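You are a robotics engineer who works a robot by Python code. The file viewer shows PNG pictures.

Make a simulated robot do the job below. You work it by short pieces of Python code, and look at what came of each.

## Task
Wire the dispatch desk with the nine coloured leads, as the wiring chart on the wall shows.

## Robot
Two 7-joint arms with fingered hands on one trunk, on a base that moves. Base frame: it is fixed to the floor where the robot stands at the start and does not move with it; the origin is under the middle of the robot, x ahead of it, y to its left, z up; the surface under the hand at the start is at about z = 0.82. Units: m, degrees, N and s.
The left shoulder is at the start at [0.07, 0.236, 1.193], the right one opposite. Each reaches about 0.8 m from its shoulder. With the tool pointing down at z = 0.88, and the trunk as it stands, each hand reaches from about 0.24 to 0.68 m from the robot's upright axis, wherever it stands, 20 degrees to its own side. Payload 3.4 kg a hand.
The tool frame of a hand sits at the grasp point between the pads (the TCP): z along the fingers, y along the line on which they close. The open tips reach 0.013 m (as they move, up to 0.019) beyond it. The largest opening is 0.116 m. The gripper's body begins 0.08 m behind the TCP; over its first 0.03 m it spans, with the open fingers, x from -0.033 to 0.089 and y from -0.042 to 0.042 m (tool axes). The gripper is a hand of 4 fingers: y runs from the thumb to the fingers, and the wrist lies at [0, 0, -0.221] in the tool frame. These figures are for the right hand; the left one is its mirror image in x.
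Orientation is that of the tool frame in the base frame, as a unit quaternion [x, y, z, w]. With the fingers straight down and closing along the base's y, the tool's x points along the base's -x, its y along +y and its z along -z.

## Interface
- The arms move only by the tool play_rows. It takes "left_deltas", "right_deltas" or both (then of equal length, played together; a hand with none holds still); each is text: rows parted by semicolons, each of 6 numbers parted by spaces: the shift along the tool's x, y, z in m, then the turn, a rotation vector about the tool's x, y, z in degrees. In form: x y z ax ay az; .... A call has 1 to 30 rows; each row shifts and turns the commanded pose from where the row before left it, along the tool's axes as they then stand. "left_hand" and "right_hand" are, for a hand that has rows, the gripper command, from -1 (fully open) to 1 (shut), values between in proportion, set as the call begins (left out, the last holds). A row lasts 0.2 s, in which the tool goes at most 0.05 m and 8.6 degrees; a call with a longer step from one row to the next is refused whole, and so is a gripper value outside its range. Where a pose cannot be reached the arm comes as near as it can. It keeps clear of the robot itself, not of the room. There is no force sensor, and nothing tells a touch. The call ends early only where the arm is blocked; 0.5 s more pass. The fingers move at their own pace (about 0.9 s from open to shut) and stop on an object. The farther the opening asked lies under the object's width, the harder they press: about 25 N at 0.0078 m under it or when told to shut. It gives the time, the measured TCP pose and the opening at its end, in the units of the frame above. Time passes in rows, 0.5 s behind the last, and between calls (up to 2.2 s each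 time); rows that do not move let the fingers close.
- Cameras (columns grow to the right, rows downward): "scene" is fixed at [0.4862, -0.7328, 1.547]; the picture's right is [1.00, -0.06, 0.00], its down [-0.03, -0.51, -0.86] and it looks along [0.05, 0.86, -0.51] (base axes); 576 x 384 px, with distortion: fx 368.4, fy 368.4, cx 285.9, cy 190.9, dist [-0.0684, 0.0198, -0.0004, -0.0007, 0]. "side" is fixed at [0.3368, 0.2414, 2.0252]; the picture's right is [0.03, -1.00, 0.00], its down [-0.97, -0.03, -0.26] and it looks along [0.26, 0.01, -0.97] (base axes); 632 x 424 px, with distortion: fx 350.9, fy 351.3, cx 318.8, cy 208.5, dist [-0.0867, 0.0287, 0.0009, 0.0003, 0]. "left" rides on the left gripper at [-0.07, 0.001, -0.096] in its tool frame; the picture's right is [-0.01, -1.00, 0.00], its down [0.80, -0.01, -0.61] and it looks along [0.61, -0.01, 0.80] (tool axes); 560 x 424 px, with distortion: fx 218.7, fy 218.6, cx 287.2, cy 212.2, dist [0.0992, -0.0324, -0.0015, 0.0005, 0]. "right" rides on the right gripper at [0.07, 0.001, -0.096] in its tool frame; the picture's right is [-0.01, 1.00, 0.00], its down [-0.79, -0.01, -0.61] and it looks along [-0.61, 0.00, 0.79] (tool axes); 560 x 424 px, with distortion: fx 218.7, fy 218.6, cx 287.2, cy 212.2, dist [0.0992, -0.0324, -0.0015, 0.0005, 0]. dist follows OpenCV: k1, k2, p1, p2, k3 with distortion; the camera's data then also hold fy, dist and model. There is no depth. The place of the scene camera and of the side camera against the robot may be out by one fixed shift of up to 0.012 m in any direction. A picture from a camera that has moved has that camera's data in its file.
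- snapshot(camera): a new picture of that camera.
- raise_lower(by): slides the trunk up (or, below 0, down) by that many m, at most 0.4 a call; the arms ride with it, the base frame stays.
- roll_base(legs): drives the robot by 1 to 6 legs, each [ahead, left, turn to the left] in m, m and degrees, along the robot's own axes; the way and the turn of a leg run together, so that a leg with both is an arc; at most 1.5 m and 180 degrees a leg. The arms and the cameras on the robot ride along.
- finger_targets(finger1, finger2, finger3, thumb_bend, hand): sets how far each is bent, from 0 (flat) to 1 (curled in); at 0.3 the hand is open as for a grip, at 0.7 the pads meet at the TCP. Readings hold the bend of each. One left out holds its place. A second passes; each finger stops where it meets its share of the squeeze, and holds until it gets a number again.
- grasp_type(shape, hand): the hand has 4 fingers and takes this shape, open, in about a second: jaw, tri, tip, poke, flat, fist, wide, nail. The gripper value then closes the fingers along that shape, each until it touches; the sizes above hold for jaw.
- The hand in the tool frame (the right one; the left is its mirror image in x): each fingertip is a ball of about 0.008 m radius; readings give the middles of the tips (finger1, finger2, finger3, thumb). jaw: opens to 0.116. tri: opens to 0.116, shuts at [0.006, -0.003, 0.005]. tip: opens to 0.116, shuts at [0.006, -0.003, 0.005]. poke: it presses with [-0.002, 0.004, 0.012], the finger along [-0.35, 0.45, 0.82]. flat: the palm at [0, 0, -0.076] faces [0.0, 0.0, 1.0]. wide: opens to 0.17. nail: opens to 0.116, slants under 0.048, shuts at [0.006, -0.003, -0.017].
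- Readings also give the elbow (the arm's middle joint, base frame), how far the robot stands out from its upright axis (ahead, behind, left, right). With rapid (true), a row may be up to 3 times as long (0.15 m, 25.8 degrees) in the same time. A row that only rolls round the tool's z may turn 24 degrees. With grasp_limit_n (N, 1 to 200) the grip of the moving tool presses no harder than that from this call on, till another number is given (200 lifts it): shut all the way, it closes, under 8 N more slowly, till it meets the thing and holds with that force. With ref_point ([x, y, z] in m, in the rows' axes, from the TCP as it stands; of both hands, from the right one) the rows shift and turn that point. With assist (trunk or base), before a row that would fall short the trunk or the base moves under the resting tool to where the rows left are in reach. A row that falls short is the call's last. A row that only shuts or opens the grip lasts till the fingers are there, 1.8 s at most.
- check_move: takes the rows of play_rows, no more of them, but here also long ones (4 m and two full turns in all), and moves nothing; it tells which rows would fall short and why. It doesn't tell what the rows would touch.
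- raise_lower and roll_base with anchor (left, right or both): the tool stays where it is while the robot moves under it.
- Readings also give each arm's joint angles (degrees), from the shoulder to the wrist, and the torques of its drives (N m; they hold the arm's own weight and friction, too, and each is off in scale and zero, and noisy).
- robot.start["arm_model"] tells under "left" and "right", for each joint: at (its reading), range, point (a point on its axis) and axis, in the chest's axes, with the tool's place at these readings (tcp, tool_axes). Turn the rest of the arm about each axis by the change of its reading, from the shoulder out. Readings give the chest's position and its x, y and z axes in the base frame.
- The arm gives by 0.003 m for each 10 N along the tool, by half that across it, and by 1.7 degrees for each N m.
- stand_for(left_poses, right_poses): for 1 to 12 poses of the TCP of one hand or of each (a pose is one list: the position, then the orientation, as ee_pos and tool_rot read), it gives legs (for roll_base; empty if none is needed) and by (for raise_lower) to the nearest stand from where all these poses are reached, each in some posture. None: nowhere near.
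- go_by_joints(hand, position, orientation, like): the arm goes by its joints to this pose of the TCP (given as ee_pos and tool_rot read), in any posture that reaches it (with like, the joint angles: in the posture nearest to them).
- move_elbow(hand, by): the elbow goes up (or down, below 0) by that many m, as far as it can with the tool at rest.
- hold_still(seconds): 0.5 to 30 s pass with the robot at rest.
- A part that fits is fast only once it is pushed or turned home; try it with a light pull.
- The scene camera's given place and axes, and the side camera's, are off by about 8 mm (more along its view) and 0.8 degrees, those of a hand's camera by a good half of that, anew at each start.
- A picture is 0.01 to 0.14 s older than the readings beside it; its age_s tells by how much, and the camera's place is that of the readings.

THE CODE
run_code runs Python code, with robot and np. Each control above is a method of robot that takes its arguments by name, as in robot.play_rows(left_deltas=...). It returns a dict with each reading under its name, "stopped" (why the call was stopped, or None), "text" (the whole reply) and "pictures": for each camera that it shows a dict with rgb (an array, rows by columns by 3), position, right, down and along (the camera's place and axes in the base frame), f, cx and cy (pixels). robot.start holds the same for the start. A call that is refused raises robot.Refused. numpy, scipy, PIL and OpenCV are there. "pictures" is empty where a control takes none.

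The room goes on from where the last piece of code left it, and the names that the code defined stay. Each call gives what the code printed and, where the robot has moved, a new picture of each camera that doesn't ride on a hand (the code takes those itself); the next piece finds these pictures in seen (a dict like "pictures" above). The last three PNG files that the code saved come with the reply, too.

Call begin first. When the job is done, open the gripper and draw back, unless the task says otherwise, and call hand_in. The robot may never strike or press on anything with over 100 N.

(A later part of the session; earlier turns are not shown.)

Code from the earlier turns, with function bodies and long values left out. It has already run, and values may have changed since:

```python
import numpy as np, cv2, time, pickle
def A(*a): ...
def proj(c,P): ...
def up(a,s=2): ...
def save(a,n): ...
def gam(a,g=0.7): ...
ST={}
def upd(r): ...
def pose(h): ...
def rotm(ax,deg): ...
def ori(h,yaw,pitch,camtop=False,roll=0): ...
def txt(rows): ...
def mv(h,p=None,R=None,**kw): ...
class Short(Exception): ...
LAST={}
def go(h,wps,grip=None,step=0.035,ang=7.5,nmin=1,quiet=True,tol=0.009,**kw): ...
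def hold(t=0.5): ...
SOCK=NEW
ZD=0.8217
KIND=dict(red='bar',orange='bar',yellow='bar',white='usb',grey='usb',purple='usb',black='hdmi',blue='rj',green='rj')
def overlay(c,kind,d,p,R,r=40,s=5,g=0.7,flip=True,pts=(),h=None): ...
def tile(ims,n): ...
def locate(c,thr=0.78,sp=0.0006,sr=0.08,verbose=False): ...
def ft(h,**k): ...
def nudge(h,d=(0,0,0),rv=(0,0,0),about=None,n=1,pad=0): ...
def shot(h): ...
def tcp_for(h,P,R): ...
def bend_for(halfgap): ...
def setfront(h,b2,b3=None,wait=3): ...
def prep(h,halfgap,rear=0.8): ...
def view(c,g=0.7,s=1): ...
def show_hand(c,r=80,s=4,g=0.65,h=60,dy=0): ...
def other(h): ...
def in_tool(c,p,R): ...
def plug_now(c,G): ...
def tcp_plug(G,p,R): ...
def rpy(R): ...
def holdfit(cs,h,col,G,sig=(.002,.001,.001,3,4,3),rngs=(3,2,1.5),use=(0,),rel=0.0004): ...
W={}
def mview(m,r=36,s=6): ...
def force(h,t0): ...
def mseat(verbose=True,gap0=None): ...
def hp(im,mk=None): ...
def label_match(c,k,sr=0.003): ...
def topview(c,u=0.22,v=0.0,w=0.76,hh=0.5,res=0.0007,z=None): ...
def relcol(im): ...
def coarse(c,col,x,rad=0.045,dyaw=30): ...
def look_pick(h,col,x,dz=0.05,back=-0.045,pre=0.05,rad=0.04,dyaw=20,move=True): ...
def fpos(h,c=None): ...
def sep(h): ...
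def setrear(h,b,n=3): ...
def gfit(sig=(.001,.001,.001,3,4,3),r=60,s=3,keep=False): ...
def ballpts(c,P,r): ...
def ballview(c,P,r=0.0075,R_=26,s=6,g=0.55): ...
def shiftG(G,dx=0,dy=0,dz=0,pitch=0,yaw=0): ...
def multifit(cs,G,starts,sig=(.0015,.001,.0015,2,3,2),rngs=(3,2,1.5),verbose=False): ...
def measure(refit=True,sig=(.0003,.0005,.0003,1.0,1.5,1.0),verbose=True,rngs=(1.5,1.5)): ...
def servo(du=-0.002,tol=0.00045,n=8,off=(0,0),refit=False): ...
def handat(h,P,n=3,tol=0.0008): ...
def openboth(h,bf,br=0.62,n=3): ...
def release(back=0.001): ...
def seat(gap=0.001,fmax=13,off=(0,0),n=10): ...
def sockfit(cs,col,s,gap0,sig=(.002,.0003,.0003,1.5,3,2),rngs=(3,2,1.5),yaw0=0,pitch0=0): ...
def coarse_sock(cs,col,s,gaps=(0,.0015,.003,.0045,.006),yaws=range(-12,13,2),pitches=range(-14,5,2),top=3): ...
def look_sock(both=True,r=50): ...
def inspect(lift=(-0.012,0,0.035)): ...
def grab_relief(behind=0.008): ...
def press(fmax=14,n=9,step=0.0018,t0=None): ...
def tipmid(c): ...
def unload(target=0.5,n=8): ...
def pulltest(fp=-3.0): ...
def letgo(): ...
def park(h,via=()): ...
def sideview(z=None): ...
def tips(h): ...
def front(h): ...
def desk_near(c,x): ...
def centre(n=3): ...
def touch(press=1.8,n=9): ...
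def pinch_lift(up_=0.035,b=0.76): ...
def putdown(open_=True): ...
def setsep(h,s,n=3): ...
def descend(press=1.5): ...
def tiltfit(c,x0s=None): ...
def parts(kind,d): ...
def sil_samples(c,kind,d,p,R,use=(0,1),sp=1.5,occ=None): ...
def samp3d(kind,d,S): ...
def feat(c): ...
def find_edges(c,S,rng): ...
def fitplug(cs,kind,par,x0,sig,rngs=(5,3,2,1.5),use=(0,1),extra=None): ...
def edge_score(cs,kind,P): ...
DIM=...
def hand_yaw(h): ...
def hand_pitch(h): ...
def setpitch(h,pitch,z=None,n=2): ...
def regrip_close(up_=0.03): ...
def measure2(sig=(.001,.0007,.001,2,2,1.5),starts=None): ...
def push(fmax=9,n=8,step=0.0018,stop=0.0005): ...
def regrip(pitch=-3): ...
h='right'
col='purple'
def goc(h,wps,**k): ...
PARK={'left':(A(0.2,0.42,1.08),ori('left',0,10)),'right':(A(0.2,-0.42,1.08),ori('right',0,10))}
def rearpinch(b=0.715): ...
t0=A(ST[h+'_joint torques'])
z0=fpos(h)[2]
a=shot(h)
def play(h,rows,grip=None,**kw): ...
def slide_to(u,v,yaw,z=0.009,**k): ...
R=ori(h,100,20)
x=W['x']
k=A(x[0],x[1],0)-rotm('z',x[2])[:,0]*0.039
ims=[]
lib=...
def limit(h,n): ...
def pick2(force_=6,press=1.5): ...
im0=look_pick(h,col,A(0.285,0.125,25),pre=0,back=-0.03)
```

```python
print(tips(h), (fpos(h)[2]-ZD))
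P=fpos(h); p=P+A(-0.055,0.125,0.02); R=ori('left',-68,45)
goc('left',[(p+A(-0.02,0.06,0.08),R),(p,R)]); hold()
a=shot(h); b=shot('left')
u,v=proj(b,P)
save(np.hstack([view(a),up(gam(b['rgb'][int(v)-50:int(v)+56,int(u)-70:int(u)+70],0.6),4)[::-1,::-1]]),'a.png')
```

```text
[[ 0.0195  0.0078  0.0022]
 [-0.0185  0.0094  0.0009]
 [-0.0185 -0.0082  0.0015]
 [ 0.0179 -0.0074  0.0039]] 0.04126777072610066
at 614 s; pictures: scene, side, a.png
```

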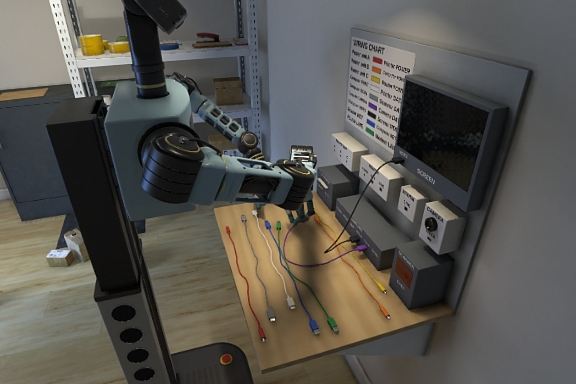

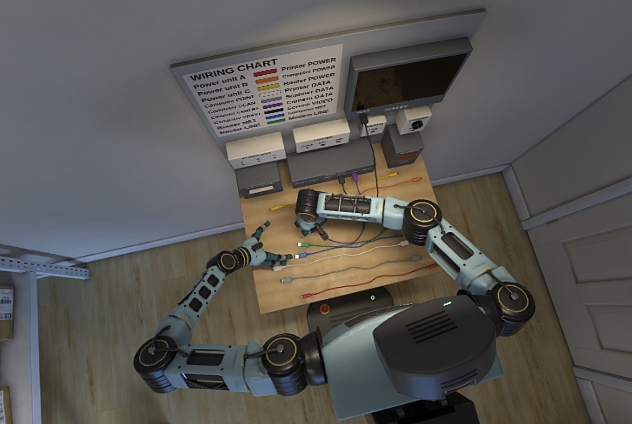

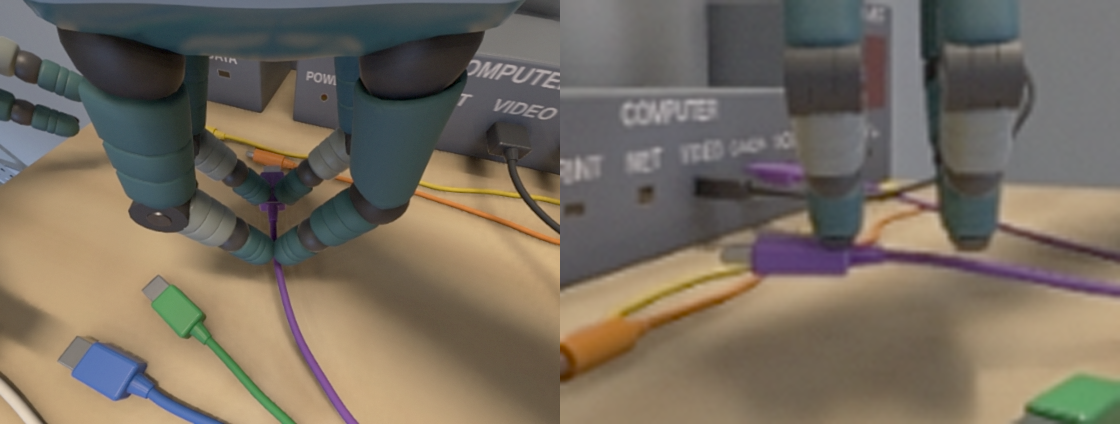

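```python
lib=r'''
def pick2(press=1.5):
    h,col=W['h'],W['col']; d=DIM[KIND[col]]
    im=descend(press)
    ft(h,finger2=0.76,finger3=0.76); s1=sep(h)
    nudge(h,(0,0,0.024),n=3); c=shot(h); print('weak pinch sep %.1f -> %.1f'%(s1*1e3,sep(h)*1e3)); ims=[im,show_hand(c,60,3,h=60,dy=-20)]
    if sep(h)<d[1]+0.007: return np.hstack(ims),False
    rearpinch(); c=shot(h); ims.append(show_hand(c,60,3,h=60,dy=-20)); print('rear',tips(h)[[0,3]].ravel(),'sep %.1f'%(sep(h)*1e3))
    setpitch(h,-3,0.022); setfront(h,bend_for(d[1]/2+0.004))
    nudge(h,(0,0,ZD+0.0125-fpos(h)[2]),n=3,pad=1)
    z=fpos(h,shot(h))[2]-ZD; nudge(h,(0,0,0.0102-z),pad=1)
    im=tiltfit(shot(h))
    for i in range(2):
        if 0.0018<W['T'][2] and hand_pitch(h)>-8 and rpy(W['tp'][1])[1]>6:
            setpitch(h,hand_pitch(h)-3,0.0104); im=tiltfit(shot(h))
    ims.append(cv2.resize(im,(360,360)))
    return np.hstack(ims),abs(W['T'][2])<0.0024 and abs(W['T'][1])<0.0035 and W['tsc']>0.55 and rpy(W['tp'][1])[1]>6
'''
open('lib33.py','a').write(lib); exec(lib)
src=open('lib24.py').read().replace("W['T']=T;","W['T']=T; W['tsc']=sc;"); open('lib24.py','w').write(src); exec(src)
go('left',[(pose('left')[0]+A(-0.02,0.08,0.08),None),PARK['left']])
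nudge(h,(0,0,-0.024),n=4); setfront(h,bend_for(0.00825+0.004)); nudge(h,(0,0,0.03),n=3)
setpitch(h,20); prep(h,0.00825+0.004)
im0=look_pick(h,col,A(0.289,0.127,21),pre=0,back=-0.035)
if W['lookq']['good']>0.6*W['lookq']['n']:
    im,ok=pick2(); save(im,'a.png')
    if ok: save(regrip_close(),'c.png')
else: save(im0,'b.png')
```

```text
coarse 0.71 [ 0.2902  0.1326 26.    ] plug [ 0.2894  0.1315 23.4944] {'n': 89, 'good': 78, 'med': 0.2}
centre: tips in plug [-16.8   2.4   6.9] yaw 23.4 0.66
centre: tips in plug [-17.4   0.6   6.5] yaw 23.3 0.71
pre [-0.0192  0.0172  0.0052 -0.0189 -0.0169  0.005 ]
touch: z 7.6 [ 0.5 -0.7 -3.1]
weak pinch sep 29.4 -> 29.4
rear [ 0.0188  0.0089  0.0038  0.019  -0.0058  0.0038] sep 29.4
tilt: score 0.78 ypr [27.5 17.4 -0.5] tips in plug [-15.8  -2.7  -0.4] tip height 9.1
sep 28.3 -> 28.3 lifted [27.  17.7  0.5] theta 14.4 0.61 tips in plug [-14.8  13.9  -0.3 -17.2 -14.3  -0.3]
at 655 s; pictures: scene, side, a.png, c.png
```

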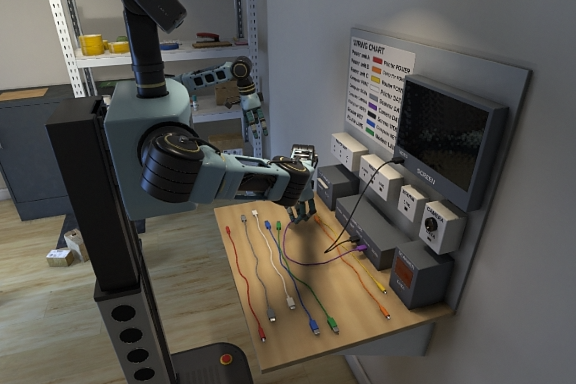

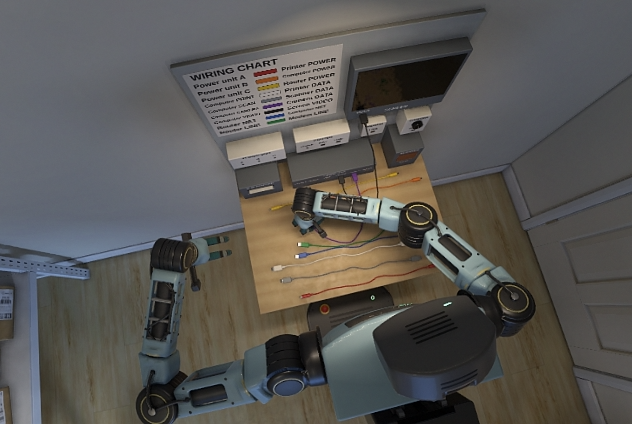

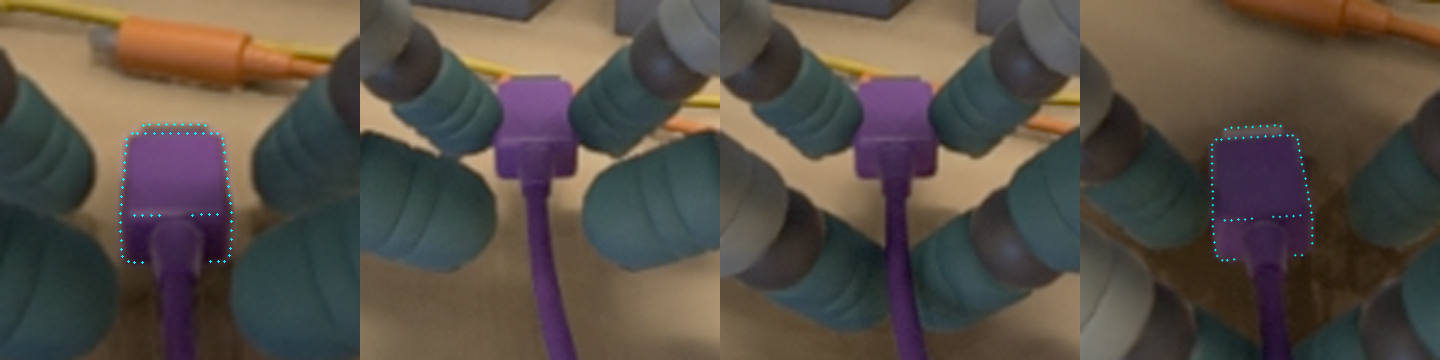

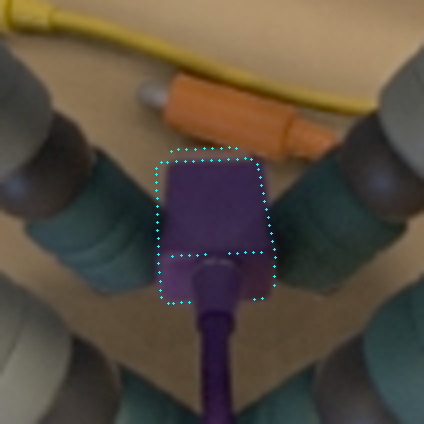

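```python
lib=r'''
def refit(r=53,s=4):
    h,col=W['h'],W['col']; c=shot(h)
    sc,G,q,P=multifit([c],W['G'],[dict(yaw=y,pitch=pt) for y in(0,-4,4) for pt in(0,4,-4)],sig=(.0007,.001,.0007,3,3,2))
    print('refit %.2f'%sc,rpy(P[0][1]),'change',rpy(W['G'][1].T@G[1]),'sep %.1f'%(sep(h)*1e3),'tips in plug',(((c['tips'][1:3].mean(0)-G[0])@G[1])*1e3).round(1)); W['G']=G
    return overlay(c,KIND[col],DIM[KIND[col]],*P[0][:2],r=r,s=s)
def pl(u,v,z,yaw=0,pitch=0): return tcp_plug(W['G'],(u,v,z),rotm('z',yaw)@rotm('y',pitch))
'''
open('lib34.py','w').write(lib); exec(lib)
refit()
W['s']='cam'; S=SOCK['cam']
goc(h,[pl(0.27,0.09,0.93,20),pl(0.22,0.0,0.96,5,5),pl(0.22,-0.12,0.97,-15,10),pl(0.27,-0.23,0.98,-15,5),pl(0.35,-0.267,1.0,0)],step=0.02,ang=6)
im=refit()
goc(h,[pl(*(S+A(-0.032,0,0)))],step=0.012); hold()
a=shot(h); save(np.hstack([view(a),im]),'a.png')
```

```text
refit 0.77 [22.  17.4 -2.8] change [-4.8 -0.3 -1.8] sep 28.3 tips in plug [-16.2   0.1  -0.2]
refit 0.80 [3.  0.2 2.9] change [2.9 0.2 3.2] sep 28.3 tips in plug [-16.4   0.5  -0.2]
at 663 s; pictures: scene, side, a.png
```

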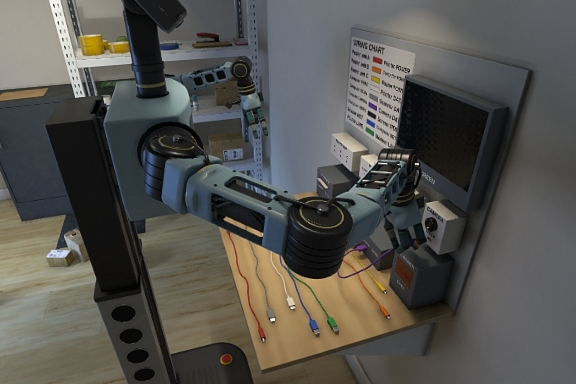

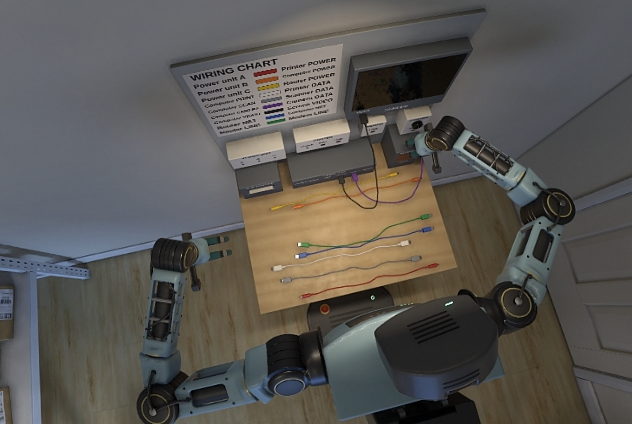

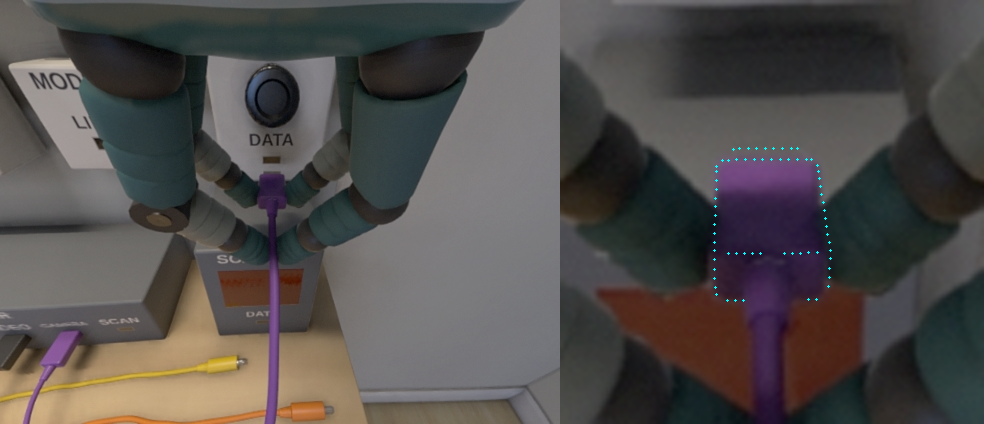

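```python
lib=r'''
def refit_free(r=53,s=4):
    h,col=W['h'],W['col']; c=locate(shot(h))
    sc,G,q,P=multifit([c],W['G'],[dict(dx=k*.0016,dz=-k*.0012,pitch=pt) for k in(0,1,-1) for pt in(0,3,-3)],sig=(.003,.001,.003,3,3,2),rngs=(2.5,1.5,1.5))
    print('free %.2f'%sc,rpy(P[0][1]),'tips in plug',(((c['tips'][1:3].mean(0)-G[0])@G[1])*1e3).round(1),q['good'],q['n']); return G
'''
open('lib35.py','w').write(lib); exec(lib)
Gf=refit_free()
p,R=A(0.25,-0.04,1.05),ori('left',-52,42)
goc('left',[(A(0.22,0.2,1.06),ori('left',-40,25)),(p,R)]); hold()
im=measure2(); save(im,'a.png'); print(W['ab'][1]['position'])
```

```text
free 0.81 [-1.  -1.8  0.9] tips in plug [-18.5   0.5   1.4] 32 40
2view 0.82 tip [-21.1  -0.6   0.3] [-0.8 -1.6  0.9] change [ 1.7 -0.1 -0.9] [-0.4 -1.6  0.4] tips in plug [-18.1   0.5   1.1] ['cam', 'cscan'] ['ccam', 'cscan', 'cvid', 'rnet']
[0.182  0.0497 1.0807]
at 669 s; pictures: scene, side, a.png
```

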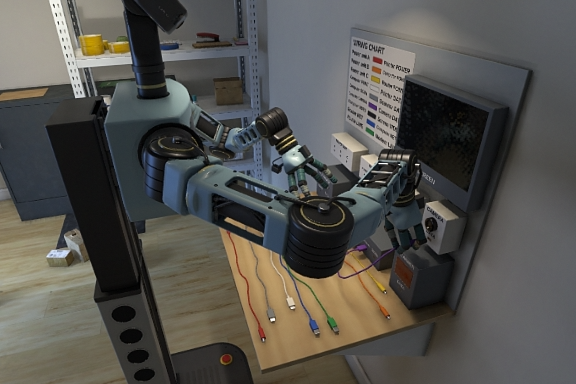

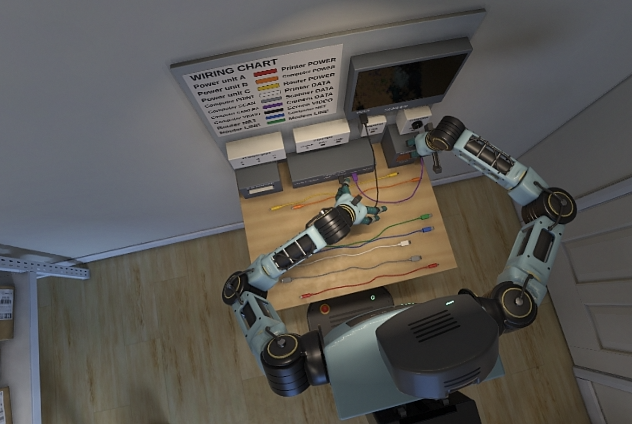

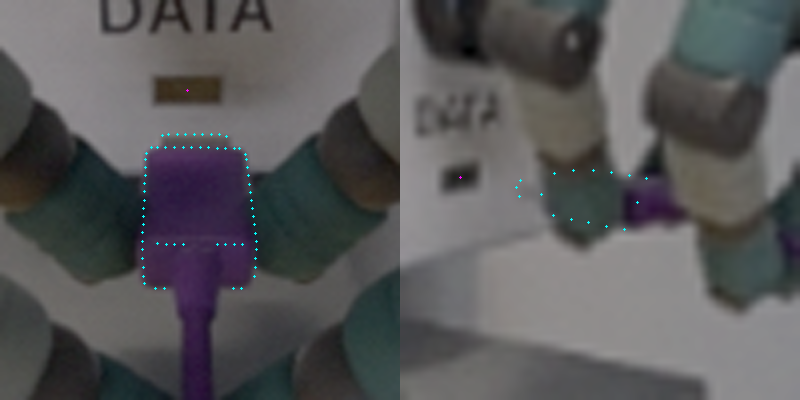

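```python
m=servo()
save(push(fmax=13,n=10),'a.png')
```

```text
servo [[-21.1, -0.6, 0.3], [-3.8, 0.5, -2.1], [-1.7, 1.2, 2.1], [-3.0, 1.3, 1.5], [-2.4, -0.3, 0.2]]
tip [-2.5 -0.3 -0.1] gap 11.5 ypr [-0.   0.5  0.2] dG [-0.   0.1 -0.1 -0.1  0.4 -0.2] 32/40 0 
tip [-0.2 -0.9  0.1] gap 9.2 ypr [ 0.2 -1.8  0. ] dG [ 0.   0.1  0.  -0.2 -1.8 -0. ] 35/42 1 F [ 0.1  0.  -0.3] sep 28.3
tip [ 0.8 -1.1 -0.2] gap 8.2 ypr [ 0.1  0.2 -0.4] dG [ 0.3 -0.  -0.  -0.6  0.2 -0.1] 31/41 1 F [ 2.   0.1 -0.9] sep 28.3
tip [ 2.3 -0.1  0.3] gap 6.7 ypr [-0.7 -0.6 -0.7] dG [-0.9  0.  -0.1 -0.3 -0.8 -0.8] 31/40 1 F [ 2.3 -0.   0.6] sep 28.3
tip [ 2.5 -0.2  0.4] gap 6.5 ypr [-1.1 -0.3 -0.7] dG [-0.1  0.1 -0.1  0.   0.3 -0.4] 34/40 1 F [ 3.8 -0.1  0.1] sep 28.3
tip [ 3.3 -0.2  0.1] gap 5.7 ypr [-0.6  0.  -1.3] dG [ 0.2 -0.1 -0.  -0.5  0.3  0.4] 33/39 1 F [ 6.4  0.4 -1.4] sep 28.3
tip [ 4.2 -0.1  0.2] gap 4.8 ypr [-0.8 -1.6 -1.1] dG [-0.8  0.   0.   0.1 -1.7 -0.2] 30/40 1 F [ 8.4  0.1 -0.2] sep 28.3
tip [ 6.2  0.3 -1.2] gap 2.8 ypr [-0.8 -0.1 -0.8] dG [-2.2 -0.1 -0.2  0.2  1.6  0. ] 20/29 1 F [ 3.1  0.2 -0.6] sep 22.4
slip -3.5
at 676 s; pictures: scene, side, a.png
```

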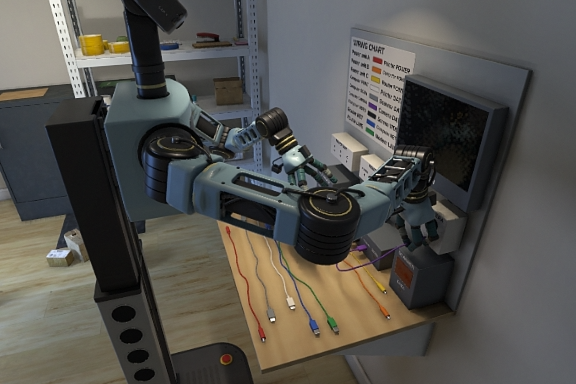

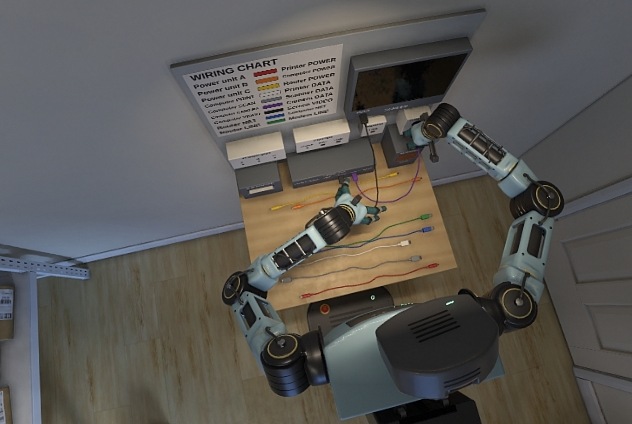

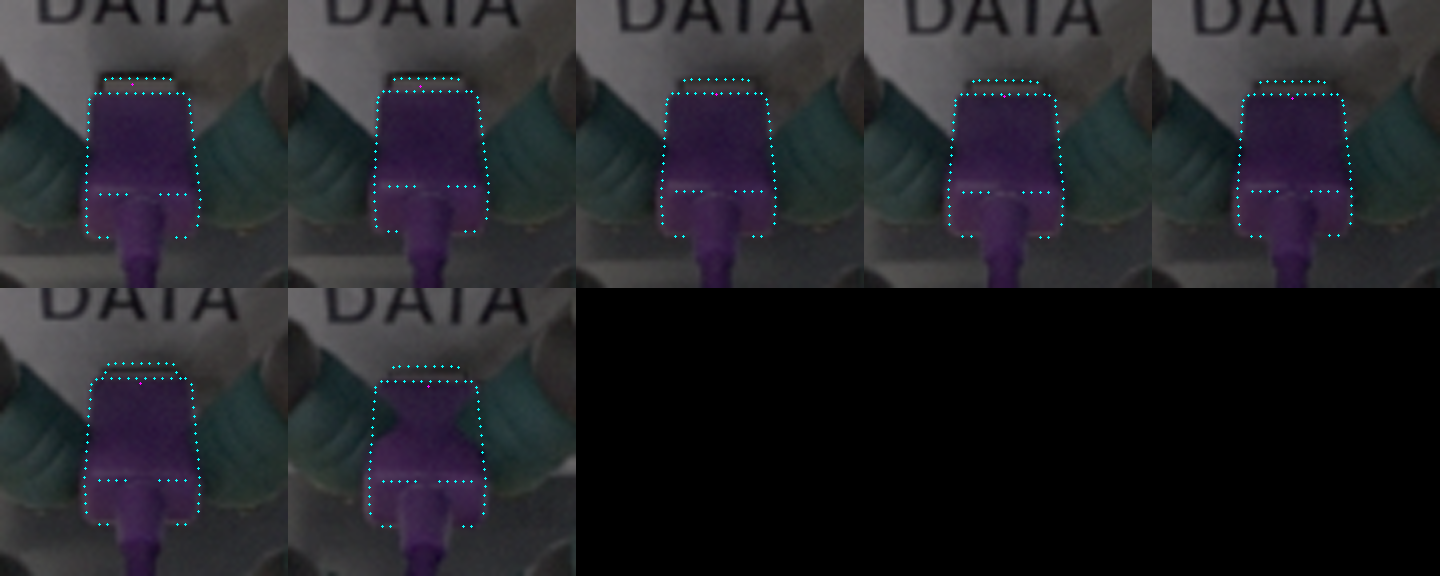

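```python
lib=r'''
def finish(fmax=15,maxgap=0.0068):
    h=W['h']; unload(1.5); release(0); nudge(h,(-0.012,0,0.004),n=2,pad=1)
    im=look_sock(both=False)
    if W['gap']>maxgap: return im,False
    ims=grab_relief(); ims+=press(fmax=fmax,n=11)
    u=tipmid(locate(shot(h)))[0]; L=DIM[KIND[W['col']]][0]; ok=u>-L-0.0068 and force(h,W['t0'])[0]>fmax-3
    out=[im[50:350],ims[1],ims[-1]]
    if ok:
        pulltest(); letgo(); nudge(h,(-0.004,0,0.033),n=4); hold(); out.append(look_sock(both=False)[50:350])
    return np.hstack(out),ok
'''
open('lib36.py','w').write(lib); exec(lib)
im,ok=finish(); print(ok); save(im,'a.png')
```

```text
in socket: gap 4.9 ypr [-5.   0.5 -0.2] {'n': 67, 'good': 55, 'med': 0.13} 0.77
relief: tipmid [-40.5   4.5   1.4] sep 18.6
centred: tipmid [-39.8   0.3  -0.2] sep 18.6
  press tipmid [-39.5   0.4   0. ] F [ 2.1 -0.6  1.5] sep 18.6
  press tipmid [-39.3   0.2  -0.4] F [ 6.7 -0.7 -1. ] sep 18.6
  press tipmid [-38.6  -0.1  -0.3] F [ 7.  -0.6  1.1] sep 18.6
  press tipmid [-38.    0.6  -0.7] F [ 9.5 -0.6 -0.2] sep 17.0
  press tipmid [-34.5   0.8  -0.8] F [ 6.8 -0.9  1.1] sep 17.0
  press tipmid [-33.3   1.    0.2] F [ 9.6 -0.8  0.6] sep 17.0
  press tipmid [-32.1   1.1   0.9] F [12.4 -0.9  0.8] sep 17.0
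  press tipmid [-32.3   1.1   1.8] F [18.4 -1.4 -0.7] sep 17.0
pull: u -32.8 -> -33.8 at F -3.8
pressed again: u -32.9 F 12.6
in socket: gap 0.0 ypr [ 0.5 -0.1  0.6] {'n': 58, 'good': 46, 'med': 0.17} 0.77
True
at 698 s; pictures: scene, side, a.png
```

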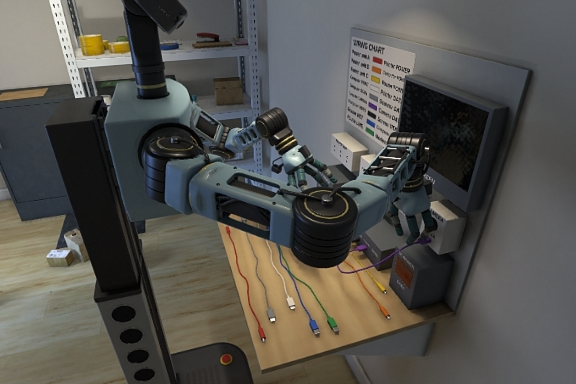

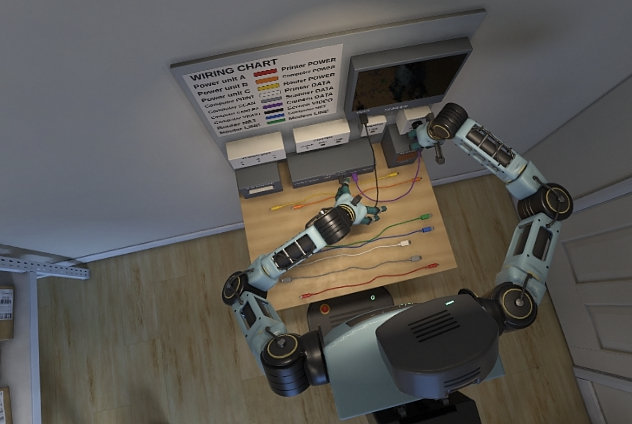

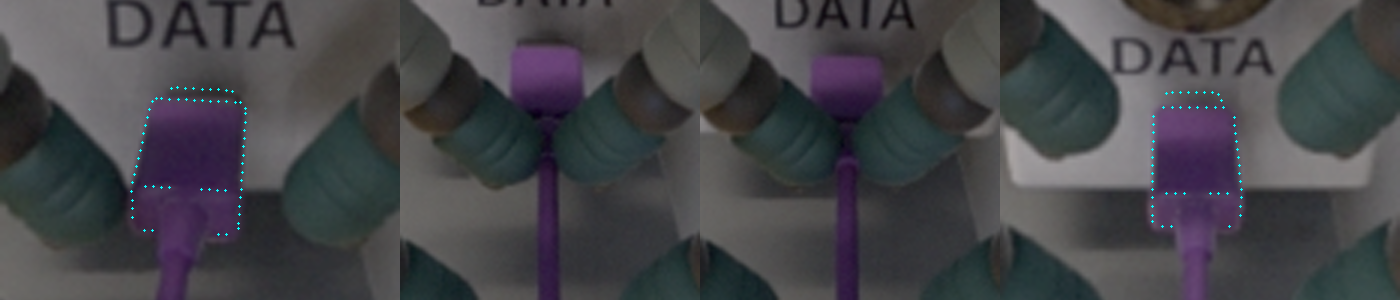

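```python
p,R=pose(h); goc(h,[(p+A(-0.05,0,0.015),None),(p+A(-0.13,-0.06,0.03),None),PARK[h]],step=0.025)
goc('left',[(A(0.22,0.2,1.06),ori('left',-40,25)),PARK['left']])
save(topview(sideview(),u=0.2,hh=0.46,res=0.0007),'b.png')
```

```text
at 705 s; pictures: scene, side, b.png
```

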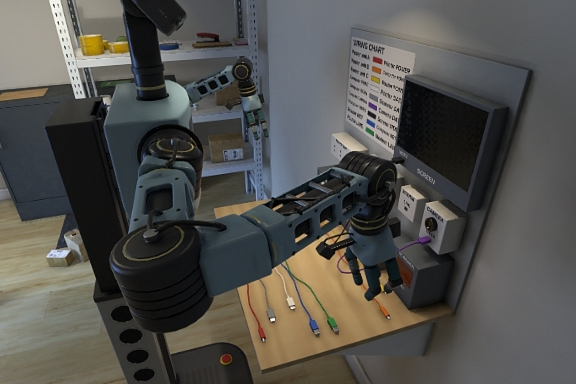

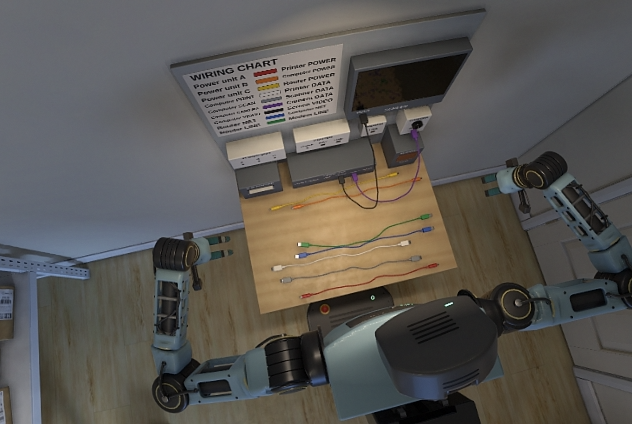

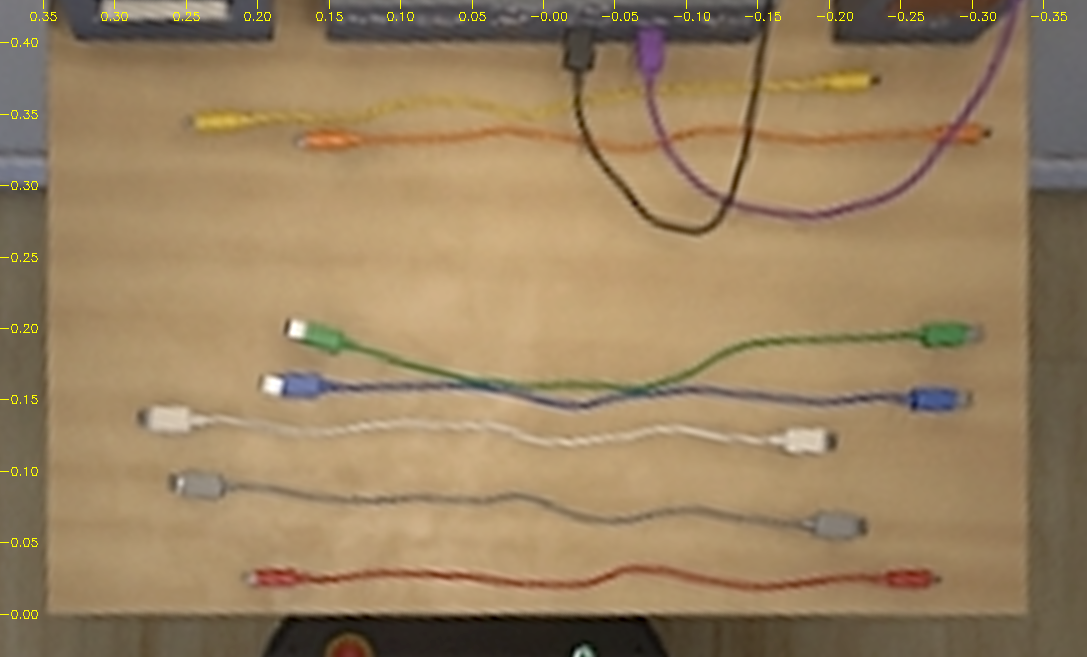

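```python
h='left'; col='blue'; d=DIM['rj']
goc(h,[(A(0.2,0.3,0.98),ori(h,50,15)),(A(0.17,0.2,0.95),ori(h,88,20))])
prep(h,d[1]/2+0.004)
im0=look_pick(h,col,A(0.163,0.178,89),pre=0); save(im0,'b.png')
if W['lookq']['good']>0.6*W['lookq']['n']:
    im=descend(); im2=pinch_lift(0.03); rearpinch(); im3=refit(45,4); save(np.hstack([im,im2,im3]),'a.png')
```

```text
coarse 0.64 [ 0.1624  0.173  89.    ] plug [ 0.1627  0.1759 88.8307] {'n': 118, 'good': 101, 'med': 0.29}
centre: tips in plug [-20.4  -0.1   6.6] yaw 89.4 0.87
pre [ 0.0185  0.0145  0.0053  0.0184 -0.0151  0.0042]
touch: z 8.8 [-0.4  0.2 -3.7]
sep 26.6 -> 26.6 lifted [90.   0.4  2.7] 0.89 tips in plug [-22.4 -14.2   3.5 -21.9  12.4   3.9]
refit 0.91 [90.1  0.8  3.1] change [0.  0.4 0.4] sep 26.6 tips in plug [-22.1  -0.8   3.5]
at 731 s; pictures: scene, side, b.png, a.png
```

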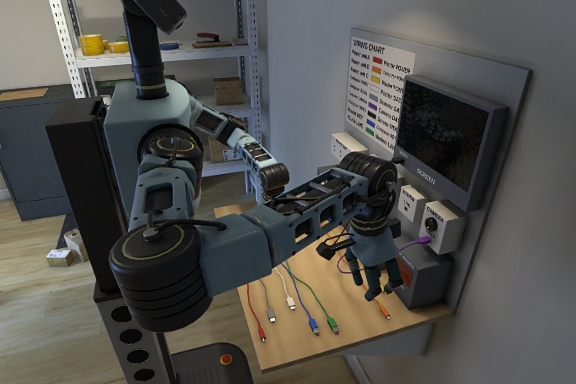

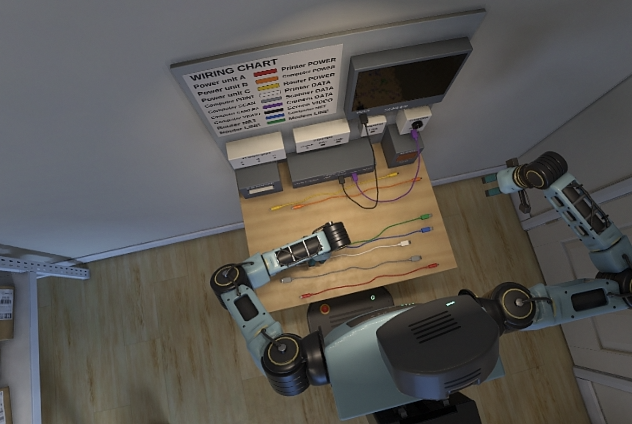

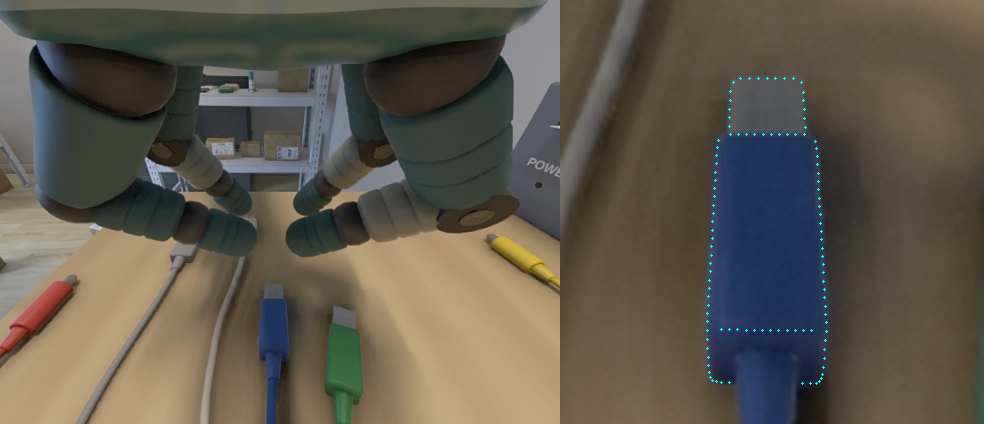

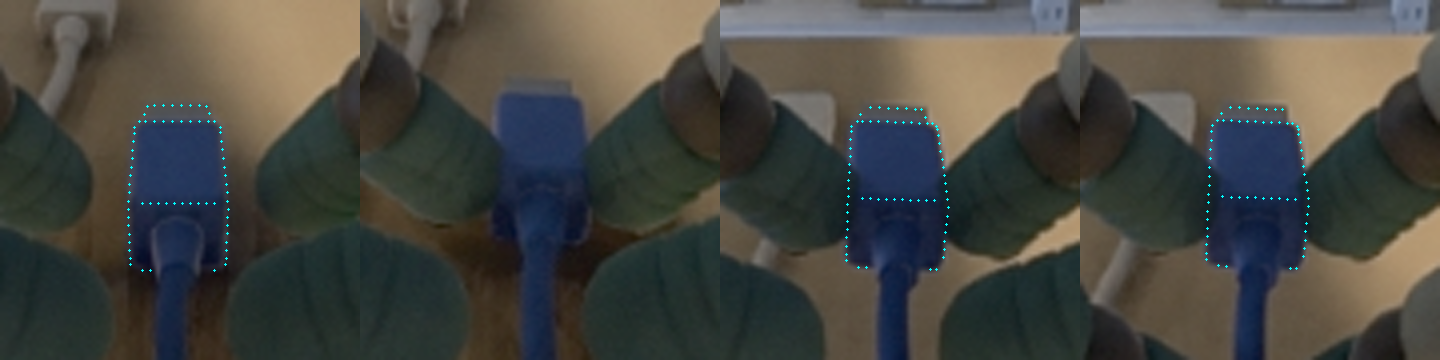

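```python
W['s']='cnet'; S=SOCK['cnet']
goc(h,[pl(0.19,0.17,0.91,80),pl(0.29,0.11,0.92,30),pl(0.365,0.08,0.89,0),pl(*(S+A(-0.032,0,0.03))),pl(*(S+A(-0.026,0,0)))],step=0.018,ang=6); hold()
im=refit(); W['G']=refit_free()
m=servo(-0.003)
save(np.hstack([view(m['c']),im,cv2.resize(mview(m,s=6),(424,424))]),'a.png')
```

```text
refit 0.92 [-0.1 -1.5  0.5] change [-0.3 -1.2  0.6] sep 26.6 tips in plug [-21.9  -0.7   3.6]
free 0.92 [-0.1 -1.7  0.6] tips in plug [-22.1  -0.6   3.8] 39 42
servo [[-10.5, -0.5, 1.3], [-4.5, 0.2, 1.4], [-2.9, 0.2, 0.2]]
tip [-2.8  0.2  0.1] gap 14.8 ypr [-0.1 -0.3  0.1] dG [ 0.   0.   0.   0.1  0.1 -0.1] 34/44 2
at 738 s; pictures: scene, side, a.png
```

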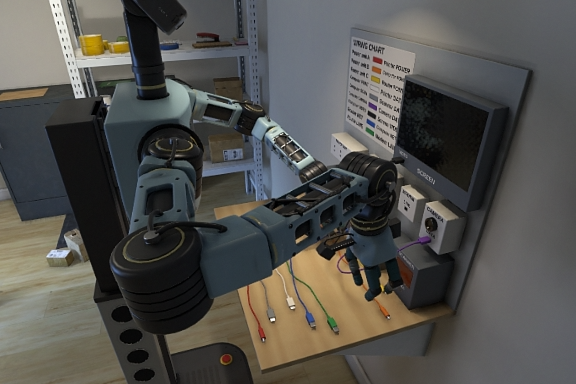

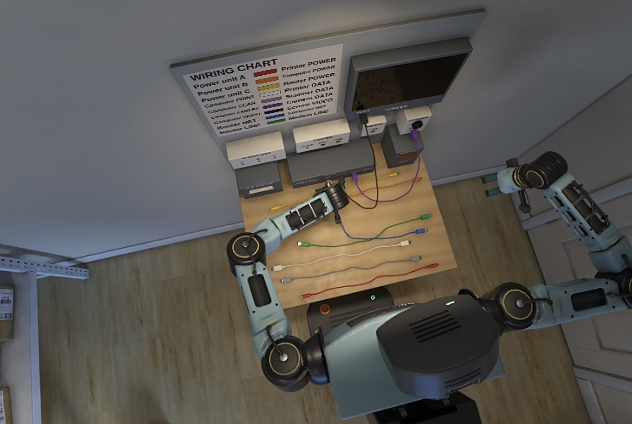

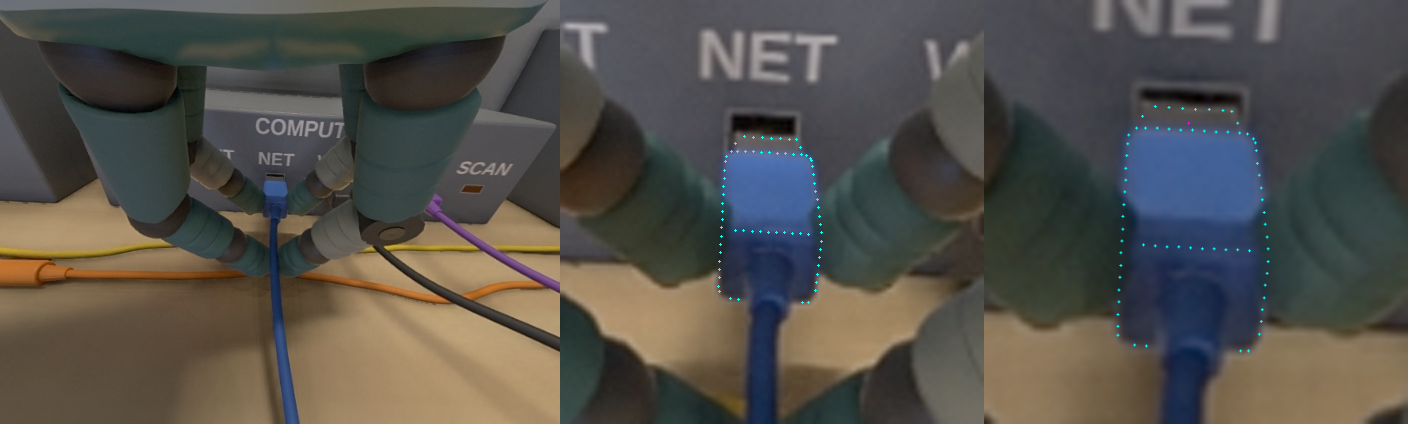

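```python
import inspect as _insp
import glob,re
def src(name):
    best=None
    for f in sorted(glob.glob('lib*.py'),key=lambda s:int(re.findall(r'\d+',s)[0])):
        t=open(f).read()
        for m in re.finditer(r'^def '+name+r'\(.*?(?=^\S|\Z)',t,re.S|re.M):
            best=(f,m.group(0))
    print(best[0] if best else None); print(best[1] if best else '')
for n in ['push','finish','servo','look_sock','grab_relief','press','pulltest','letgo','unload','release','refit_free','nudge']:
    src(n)
print(DIM, W.keys())
```

```text
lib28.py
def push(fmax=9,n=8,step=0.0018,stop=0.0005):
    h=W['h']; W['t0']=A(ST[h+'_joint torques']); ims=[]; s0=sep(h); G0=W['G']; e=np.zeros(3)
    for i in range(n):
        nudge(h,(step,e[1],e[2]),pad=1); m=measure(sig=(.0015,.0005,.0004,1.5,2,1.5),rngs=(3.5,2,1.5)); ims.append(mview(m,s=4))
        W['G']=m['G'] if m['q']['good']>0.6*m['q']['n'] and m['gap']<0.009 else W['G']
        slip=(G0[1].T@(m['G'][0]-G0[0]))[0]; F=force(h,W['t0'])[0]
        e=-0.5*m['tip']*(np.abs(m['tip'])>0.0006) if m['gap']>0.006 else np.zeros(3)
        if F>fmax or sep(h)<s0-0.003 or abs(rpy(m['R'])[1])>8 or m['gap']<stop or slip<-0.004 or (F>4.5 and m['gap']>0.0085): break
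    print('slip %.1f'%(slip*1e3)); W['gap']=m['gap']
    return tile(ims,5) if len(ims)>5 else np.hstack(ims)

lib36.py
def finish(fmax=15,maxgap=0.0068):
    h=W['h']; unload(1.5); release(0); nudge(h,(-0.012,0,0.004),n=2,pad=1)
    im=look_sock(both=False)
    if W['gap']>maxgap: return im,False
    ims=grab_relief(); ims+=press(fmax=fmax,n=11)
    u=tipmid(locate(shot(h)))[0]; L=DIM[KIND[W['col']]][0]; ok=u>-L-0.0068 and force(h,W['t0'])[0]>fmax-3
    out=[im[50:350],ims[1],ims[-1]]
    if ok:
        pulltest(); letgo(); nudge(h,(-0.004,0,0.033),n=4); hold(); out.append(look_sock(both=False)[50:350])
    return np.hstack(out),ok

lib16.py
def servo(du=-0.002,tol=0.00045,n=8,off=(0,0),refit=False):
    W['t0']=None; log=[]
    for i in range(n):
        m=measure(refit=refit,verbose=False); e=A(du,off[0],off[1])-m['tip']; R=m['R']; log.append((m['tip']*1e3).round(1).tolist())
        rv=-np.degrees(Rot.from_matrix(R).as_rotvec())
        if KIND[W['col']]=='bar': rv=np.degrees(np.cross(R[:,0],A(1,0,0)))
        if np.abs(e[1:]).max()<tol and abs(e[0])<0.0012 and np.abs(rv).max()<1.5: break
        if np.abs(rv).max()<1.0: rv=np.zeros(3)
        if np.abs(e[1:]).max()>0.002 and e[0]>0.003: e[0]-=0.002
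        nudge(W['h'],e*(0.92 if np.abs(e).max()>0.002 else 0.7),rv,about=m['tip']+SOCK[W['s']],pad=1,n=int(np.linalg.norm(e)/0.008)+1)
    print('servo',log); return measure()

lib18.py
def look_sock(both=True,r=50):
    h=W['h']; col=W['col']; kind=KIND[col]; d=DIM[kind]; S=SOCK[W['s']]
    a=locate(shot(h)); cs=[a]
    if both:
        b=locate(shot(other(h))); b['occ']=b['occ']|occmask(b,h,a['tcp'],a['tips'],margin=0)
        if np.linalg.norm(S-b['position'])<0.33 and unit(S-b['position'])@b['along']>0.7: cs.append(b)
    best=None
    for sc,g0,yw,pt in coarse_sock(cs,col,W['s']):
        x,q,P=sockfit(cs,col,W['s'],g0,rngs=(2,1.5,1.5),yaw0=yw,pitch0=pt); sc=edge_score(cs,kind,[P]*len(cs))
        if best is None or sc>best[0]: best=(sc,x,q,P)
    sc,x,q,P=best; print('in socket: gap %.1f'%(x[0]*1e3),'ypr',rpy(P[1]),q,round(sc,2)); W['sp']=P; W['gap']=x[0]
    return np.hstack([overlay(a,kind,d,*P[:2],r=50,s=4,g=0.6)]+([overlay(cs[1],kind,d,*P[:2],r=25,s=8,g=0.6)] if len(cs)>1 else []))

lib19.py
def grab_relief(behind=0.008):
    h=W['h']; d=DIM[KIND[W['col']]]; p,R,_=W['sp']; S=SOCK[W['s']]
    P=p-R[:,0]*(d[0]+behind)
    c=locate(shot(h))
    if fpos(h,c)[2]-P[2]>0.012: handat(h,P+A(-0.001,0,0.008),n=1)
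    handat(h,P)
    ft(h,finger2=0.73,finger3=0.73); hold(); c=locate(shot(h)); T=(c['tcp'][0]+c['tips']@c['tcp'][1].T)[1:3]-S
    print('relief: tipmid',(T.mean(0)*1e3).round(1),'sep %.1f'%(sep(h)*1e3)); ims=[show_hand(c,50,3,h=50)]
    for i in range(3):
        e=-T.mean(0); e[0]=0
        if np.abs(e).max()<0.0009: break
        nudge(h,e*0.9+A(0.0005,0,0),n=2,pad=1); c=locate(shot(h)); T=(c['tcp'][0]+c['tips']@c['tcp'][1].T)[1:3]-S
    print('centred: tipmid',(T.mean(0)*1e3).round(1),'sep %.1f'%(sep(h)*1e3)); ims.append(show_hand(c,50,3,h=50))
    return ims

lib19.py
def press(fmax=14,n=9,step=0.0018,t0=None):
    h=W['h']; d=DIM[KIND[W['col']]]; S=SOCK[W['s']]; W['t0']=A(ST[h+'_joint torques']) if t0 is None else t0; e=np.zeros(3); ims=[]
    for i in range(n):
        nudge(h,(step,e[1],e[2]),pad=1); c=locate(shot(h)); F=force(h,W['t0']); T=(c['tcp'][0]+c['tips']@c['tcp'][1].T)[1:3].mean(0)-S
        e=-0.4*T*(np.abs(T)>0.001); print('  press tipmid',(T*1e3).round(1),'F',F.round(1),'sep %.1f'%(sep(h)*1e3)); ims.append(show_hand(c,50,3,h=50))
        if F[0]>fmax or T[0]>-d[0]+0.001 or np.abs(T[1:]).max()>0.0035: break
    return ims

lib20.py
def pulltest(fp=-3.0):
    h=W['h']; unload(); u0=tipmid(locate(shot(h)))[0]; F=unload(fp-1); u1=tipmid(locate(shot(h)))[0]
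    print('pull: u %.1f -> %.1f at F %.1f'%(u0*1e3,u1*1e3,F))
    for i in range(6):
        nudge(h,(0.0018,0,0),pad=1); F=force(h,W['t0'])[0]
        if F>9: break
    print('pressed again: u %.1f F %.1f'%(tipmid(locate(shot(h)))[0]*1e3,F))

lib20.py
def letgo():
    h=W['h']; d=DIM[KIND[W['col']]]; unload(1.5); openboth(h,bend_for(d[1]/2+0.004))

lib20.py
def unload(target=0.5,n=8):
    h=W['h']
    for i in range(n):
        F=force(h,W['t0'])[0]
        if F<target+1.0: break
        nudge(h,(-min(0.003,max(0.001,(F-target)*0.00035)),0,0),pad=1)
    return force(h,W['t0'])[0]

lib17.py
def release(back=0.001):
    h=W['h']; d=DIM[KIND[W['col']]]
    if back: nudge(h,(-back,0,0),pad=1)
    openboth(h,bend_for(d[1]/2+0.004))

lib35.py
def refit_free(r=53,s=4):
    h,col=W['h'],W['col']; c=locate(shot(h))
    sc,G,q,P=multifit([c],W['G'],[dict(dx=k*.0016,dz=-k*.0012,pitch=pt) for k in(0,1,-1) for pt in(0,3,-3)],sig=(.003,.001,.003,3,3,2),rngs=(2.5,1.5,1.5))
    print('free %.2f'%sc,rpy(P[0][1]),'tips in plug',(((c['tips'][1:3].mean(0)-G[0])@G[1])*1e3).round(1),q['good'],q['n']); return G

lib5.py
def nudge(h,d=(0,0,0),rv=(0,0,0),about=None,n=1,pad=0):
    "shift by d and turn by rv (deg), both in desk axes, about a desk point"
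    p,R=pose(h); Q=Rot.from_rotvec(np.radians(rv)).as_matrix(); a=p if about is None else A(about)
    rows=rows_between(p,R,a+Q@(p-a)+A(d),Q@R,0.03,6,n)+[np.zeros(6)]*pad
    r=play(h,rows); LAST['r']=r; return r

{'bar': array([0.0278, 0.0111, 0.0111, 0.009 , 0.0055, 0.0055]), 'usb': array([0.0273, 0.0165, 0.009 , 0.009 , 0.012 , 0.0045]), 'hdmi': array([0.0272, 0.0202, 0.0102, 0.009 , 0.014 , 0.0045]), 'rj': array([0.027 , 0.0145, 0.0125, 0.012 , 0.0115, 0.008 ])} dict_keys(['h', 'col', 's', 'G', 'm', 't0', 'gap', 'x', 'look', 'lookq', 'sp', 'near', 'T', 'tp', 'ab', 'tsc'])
at 738 s; pictures: none, as the robot has not moved
```

```python
code='''
def push(fmax=9,n=8,step=0.0018,stop=0.0005):
    h=W['h']; W['t0']=A(ST[h+'_joint torques']); ims=[]; s0=sep(h); G0=W['G']; e=np.zeros(3); nose=DIM[KIND[W['col']]][3]
    for i in range(n):
        nudge(h,(step,e[1],e[2]),pad=1); m=measure(sig=(.0015,.0005,.0004,1.5,2,1.5),rngs=(3.5,2,1.5)); ims.append(mview(m,s=4))
        W['G']=m['G'] if m['q']['good']>0.6*m['q']['n'] and m['gap']<nose else W['G']
        slip=(G0[1].T@(m['G'][0]-G0[0]))[0]; F=force(h,W['t0'])[0]
        e=-0.5*m['tip']*(np.abs(m['tip'])>0.0006) if m['gap']>nose-0.003 else np.zeros(3)
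        if F>fmax or sep(h)<s0-0.003 or abs(rpy(m['R'])[1])>8 or m['gap']<stop or slip<-0.004 or (F>4.5 and m['gap']>nose-0.0005): break
    print('slip %.1f'%(slip*1e3)); W['gap']=m['gap']
    return tile(ims,5) if len(ims)>5 else np.hstack(ims)
'''
open('lib37.py','w').write(code); exec(code)
save(push(fmax=13,n=12),'a.png')
```

```text
tip [-0.9  0.8 -0.1] gap 12.9 ypr [-0.  -0.3  0.1] dG [ 0.1 -0.  -0.   0.1  0.1 -0. ] 34/44 2 F [ 1.8 -0.8 -3. ] sep 26.6
tip [ 0.2  0.  -0. ] gap 11.8 ypr [ 0.3 -0.2  0.1] dG [ 0.1 -0.1 -0.   0.   0.1  0.3] 33/44 2 F [ 1.1 -0.6 -2. ] sep 26.6
tip [1.1 0.1 0.2] gap 10.9 ypr [ 0.8 -0.   0.2] dG [-0.  -0.1 -0.   0.1  0.2  0.5] 33/43 2 F [ 1.6 -0.7 -1.6] sep 26.6
tip [2.5 0.3 0.2] gap 9.5 ypr [ 0.8 -0.5  0.3] dG [-0.2 -0.2  0.   0.1 -0.4  0.1] 31/43 2 F [ 4.2 -0.8 -2.9] sep 26.6
tip [3.1 0.2 0.2] gap 8.9 ypr [ 1.5 -0.8  0.3] dG [-0.1  0.1 -0.  -0.  -0.4  0.5] 33/42 2 F [ 4.6 -1.3 -2.2] sep 26.6
tip [5.8 0.3 0.2] gap 6.2 ypr [ 1.7 -1.7  0.4] dG [ 0.1  0.1  0.   0.1 -0.8  0.2] 29/42 2 F [ 4.6 -1.  -1.5] sep 26.6
tip [5.5 0.3 0.8] gap 6.5 ypr [ 1.8 -2.2  0.4] dG [-0.9 -0.1 -0.1  0.  -0.5  0.2] 30/44 2 F [ 7.  -1.6 -3.2] sep 26.6
tip [6.5 0.4 1. ] gap 5.5 ypr [ 1.8 -4.2  0.7] dG [ 0.   0.   0.   0.3 -2.   0.1] 32/45 2 F [ 9.3 -1.6 -3.4] sep 26.6
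tip [9.1 0.  0.2] gap 2.8 ypr [ 1.6 -4.3  0.9] dG [-1.9 -0.1 -0.1  0.2 -0.2 -0.3] 22/29 2 F [ 3.7 -0.8 -2.2] sep 20.1
slip -2.9
at 745 s; pictures: scene, side, a.png
```

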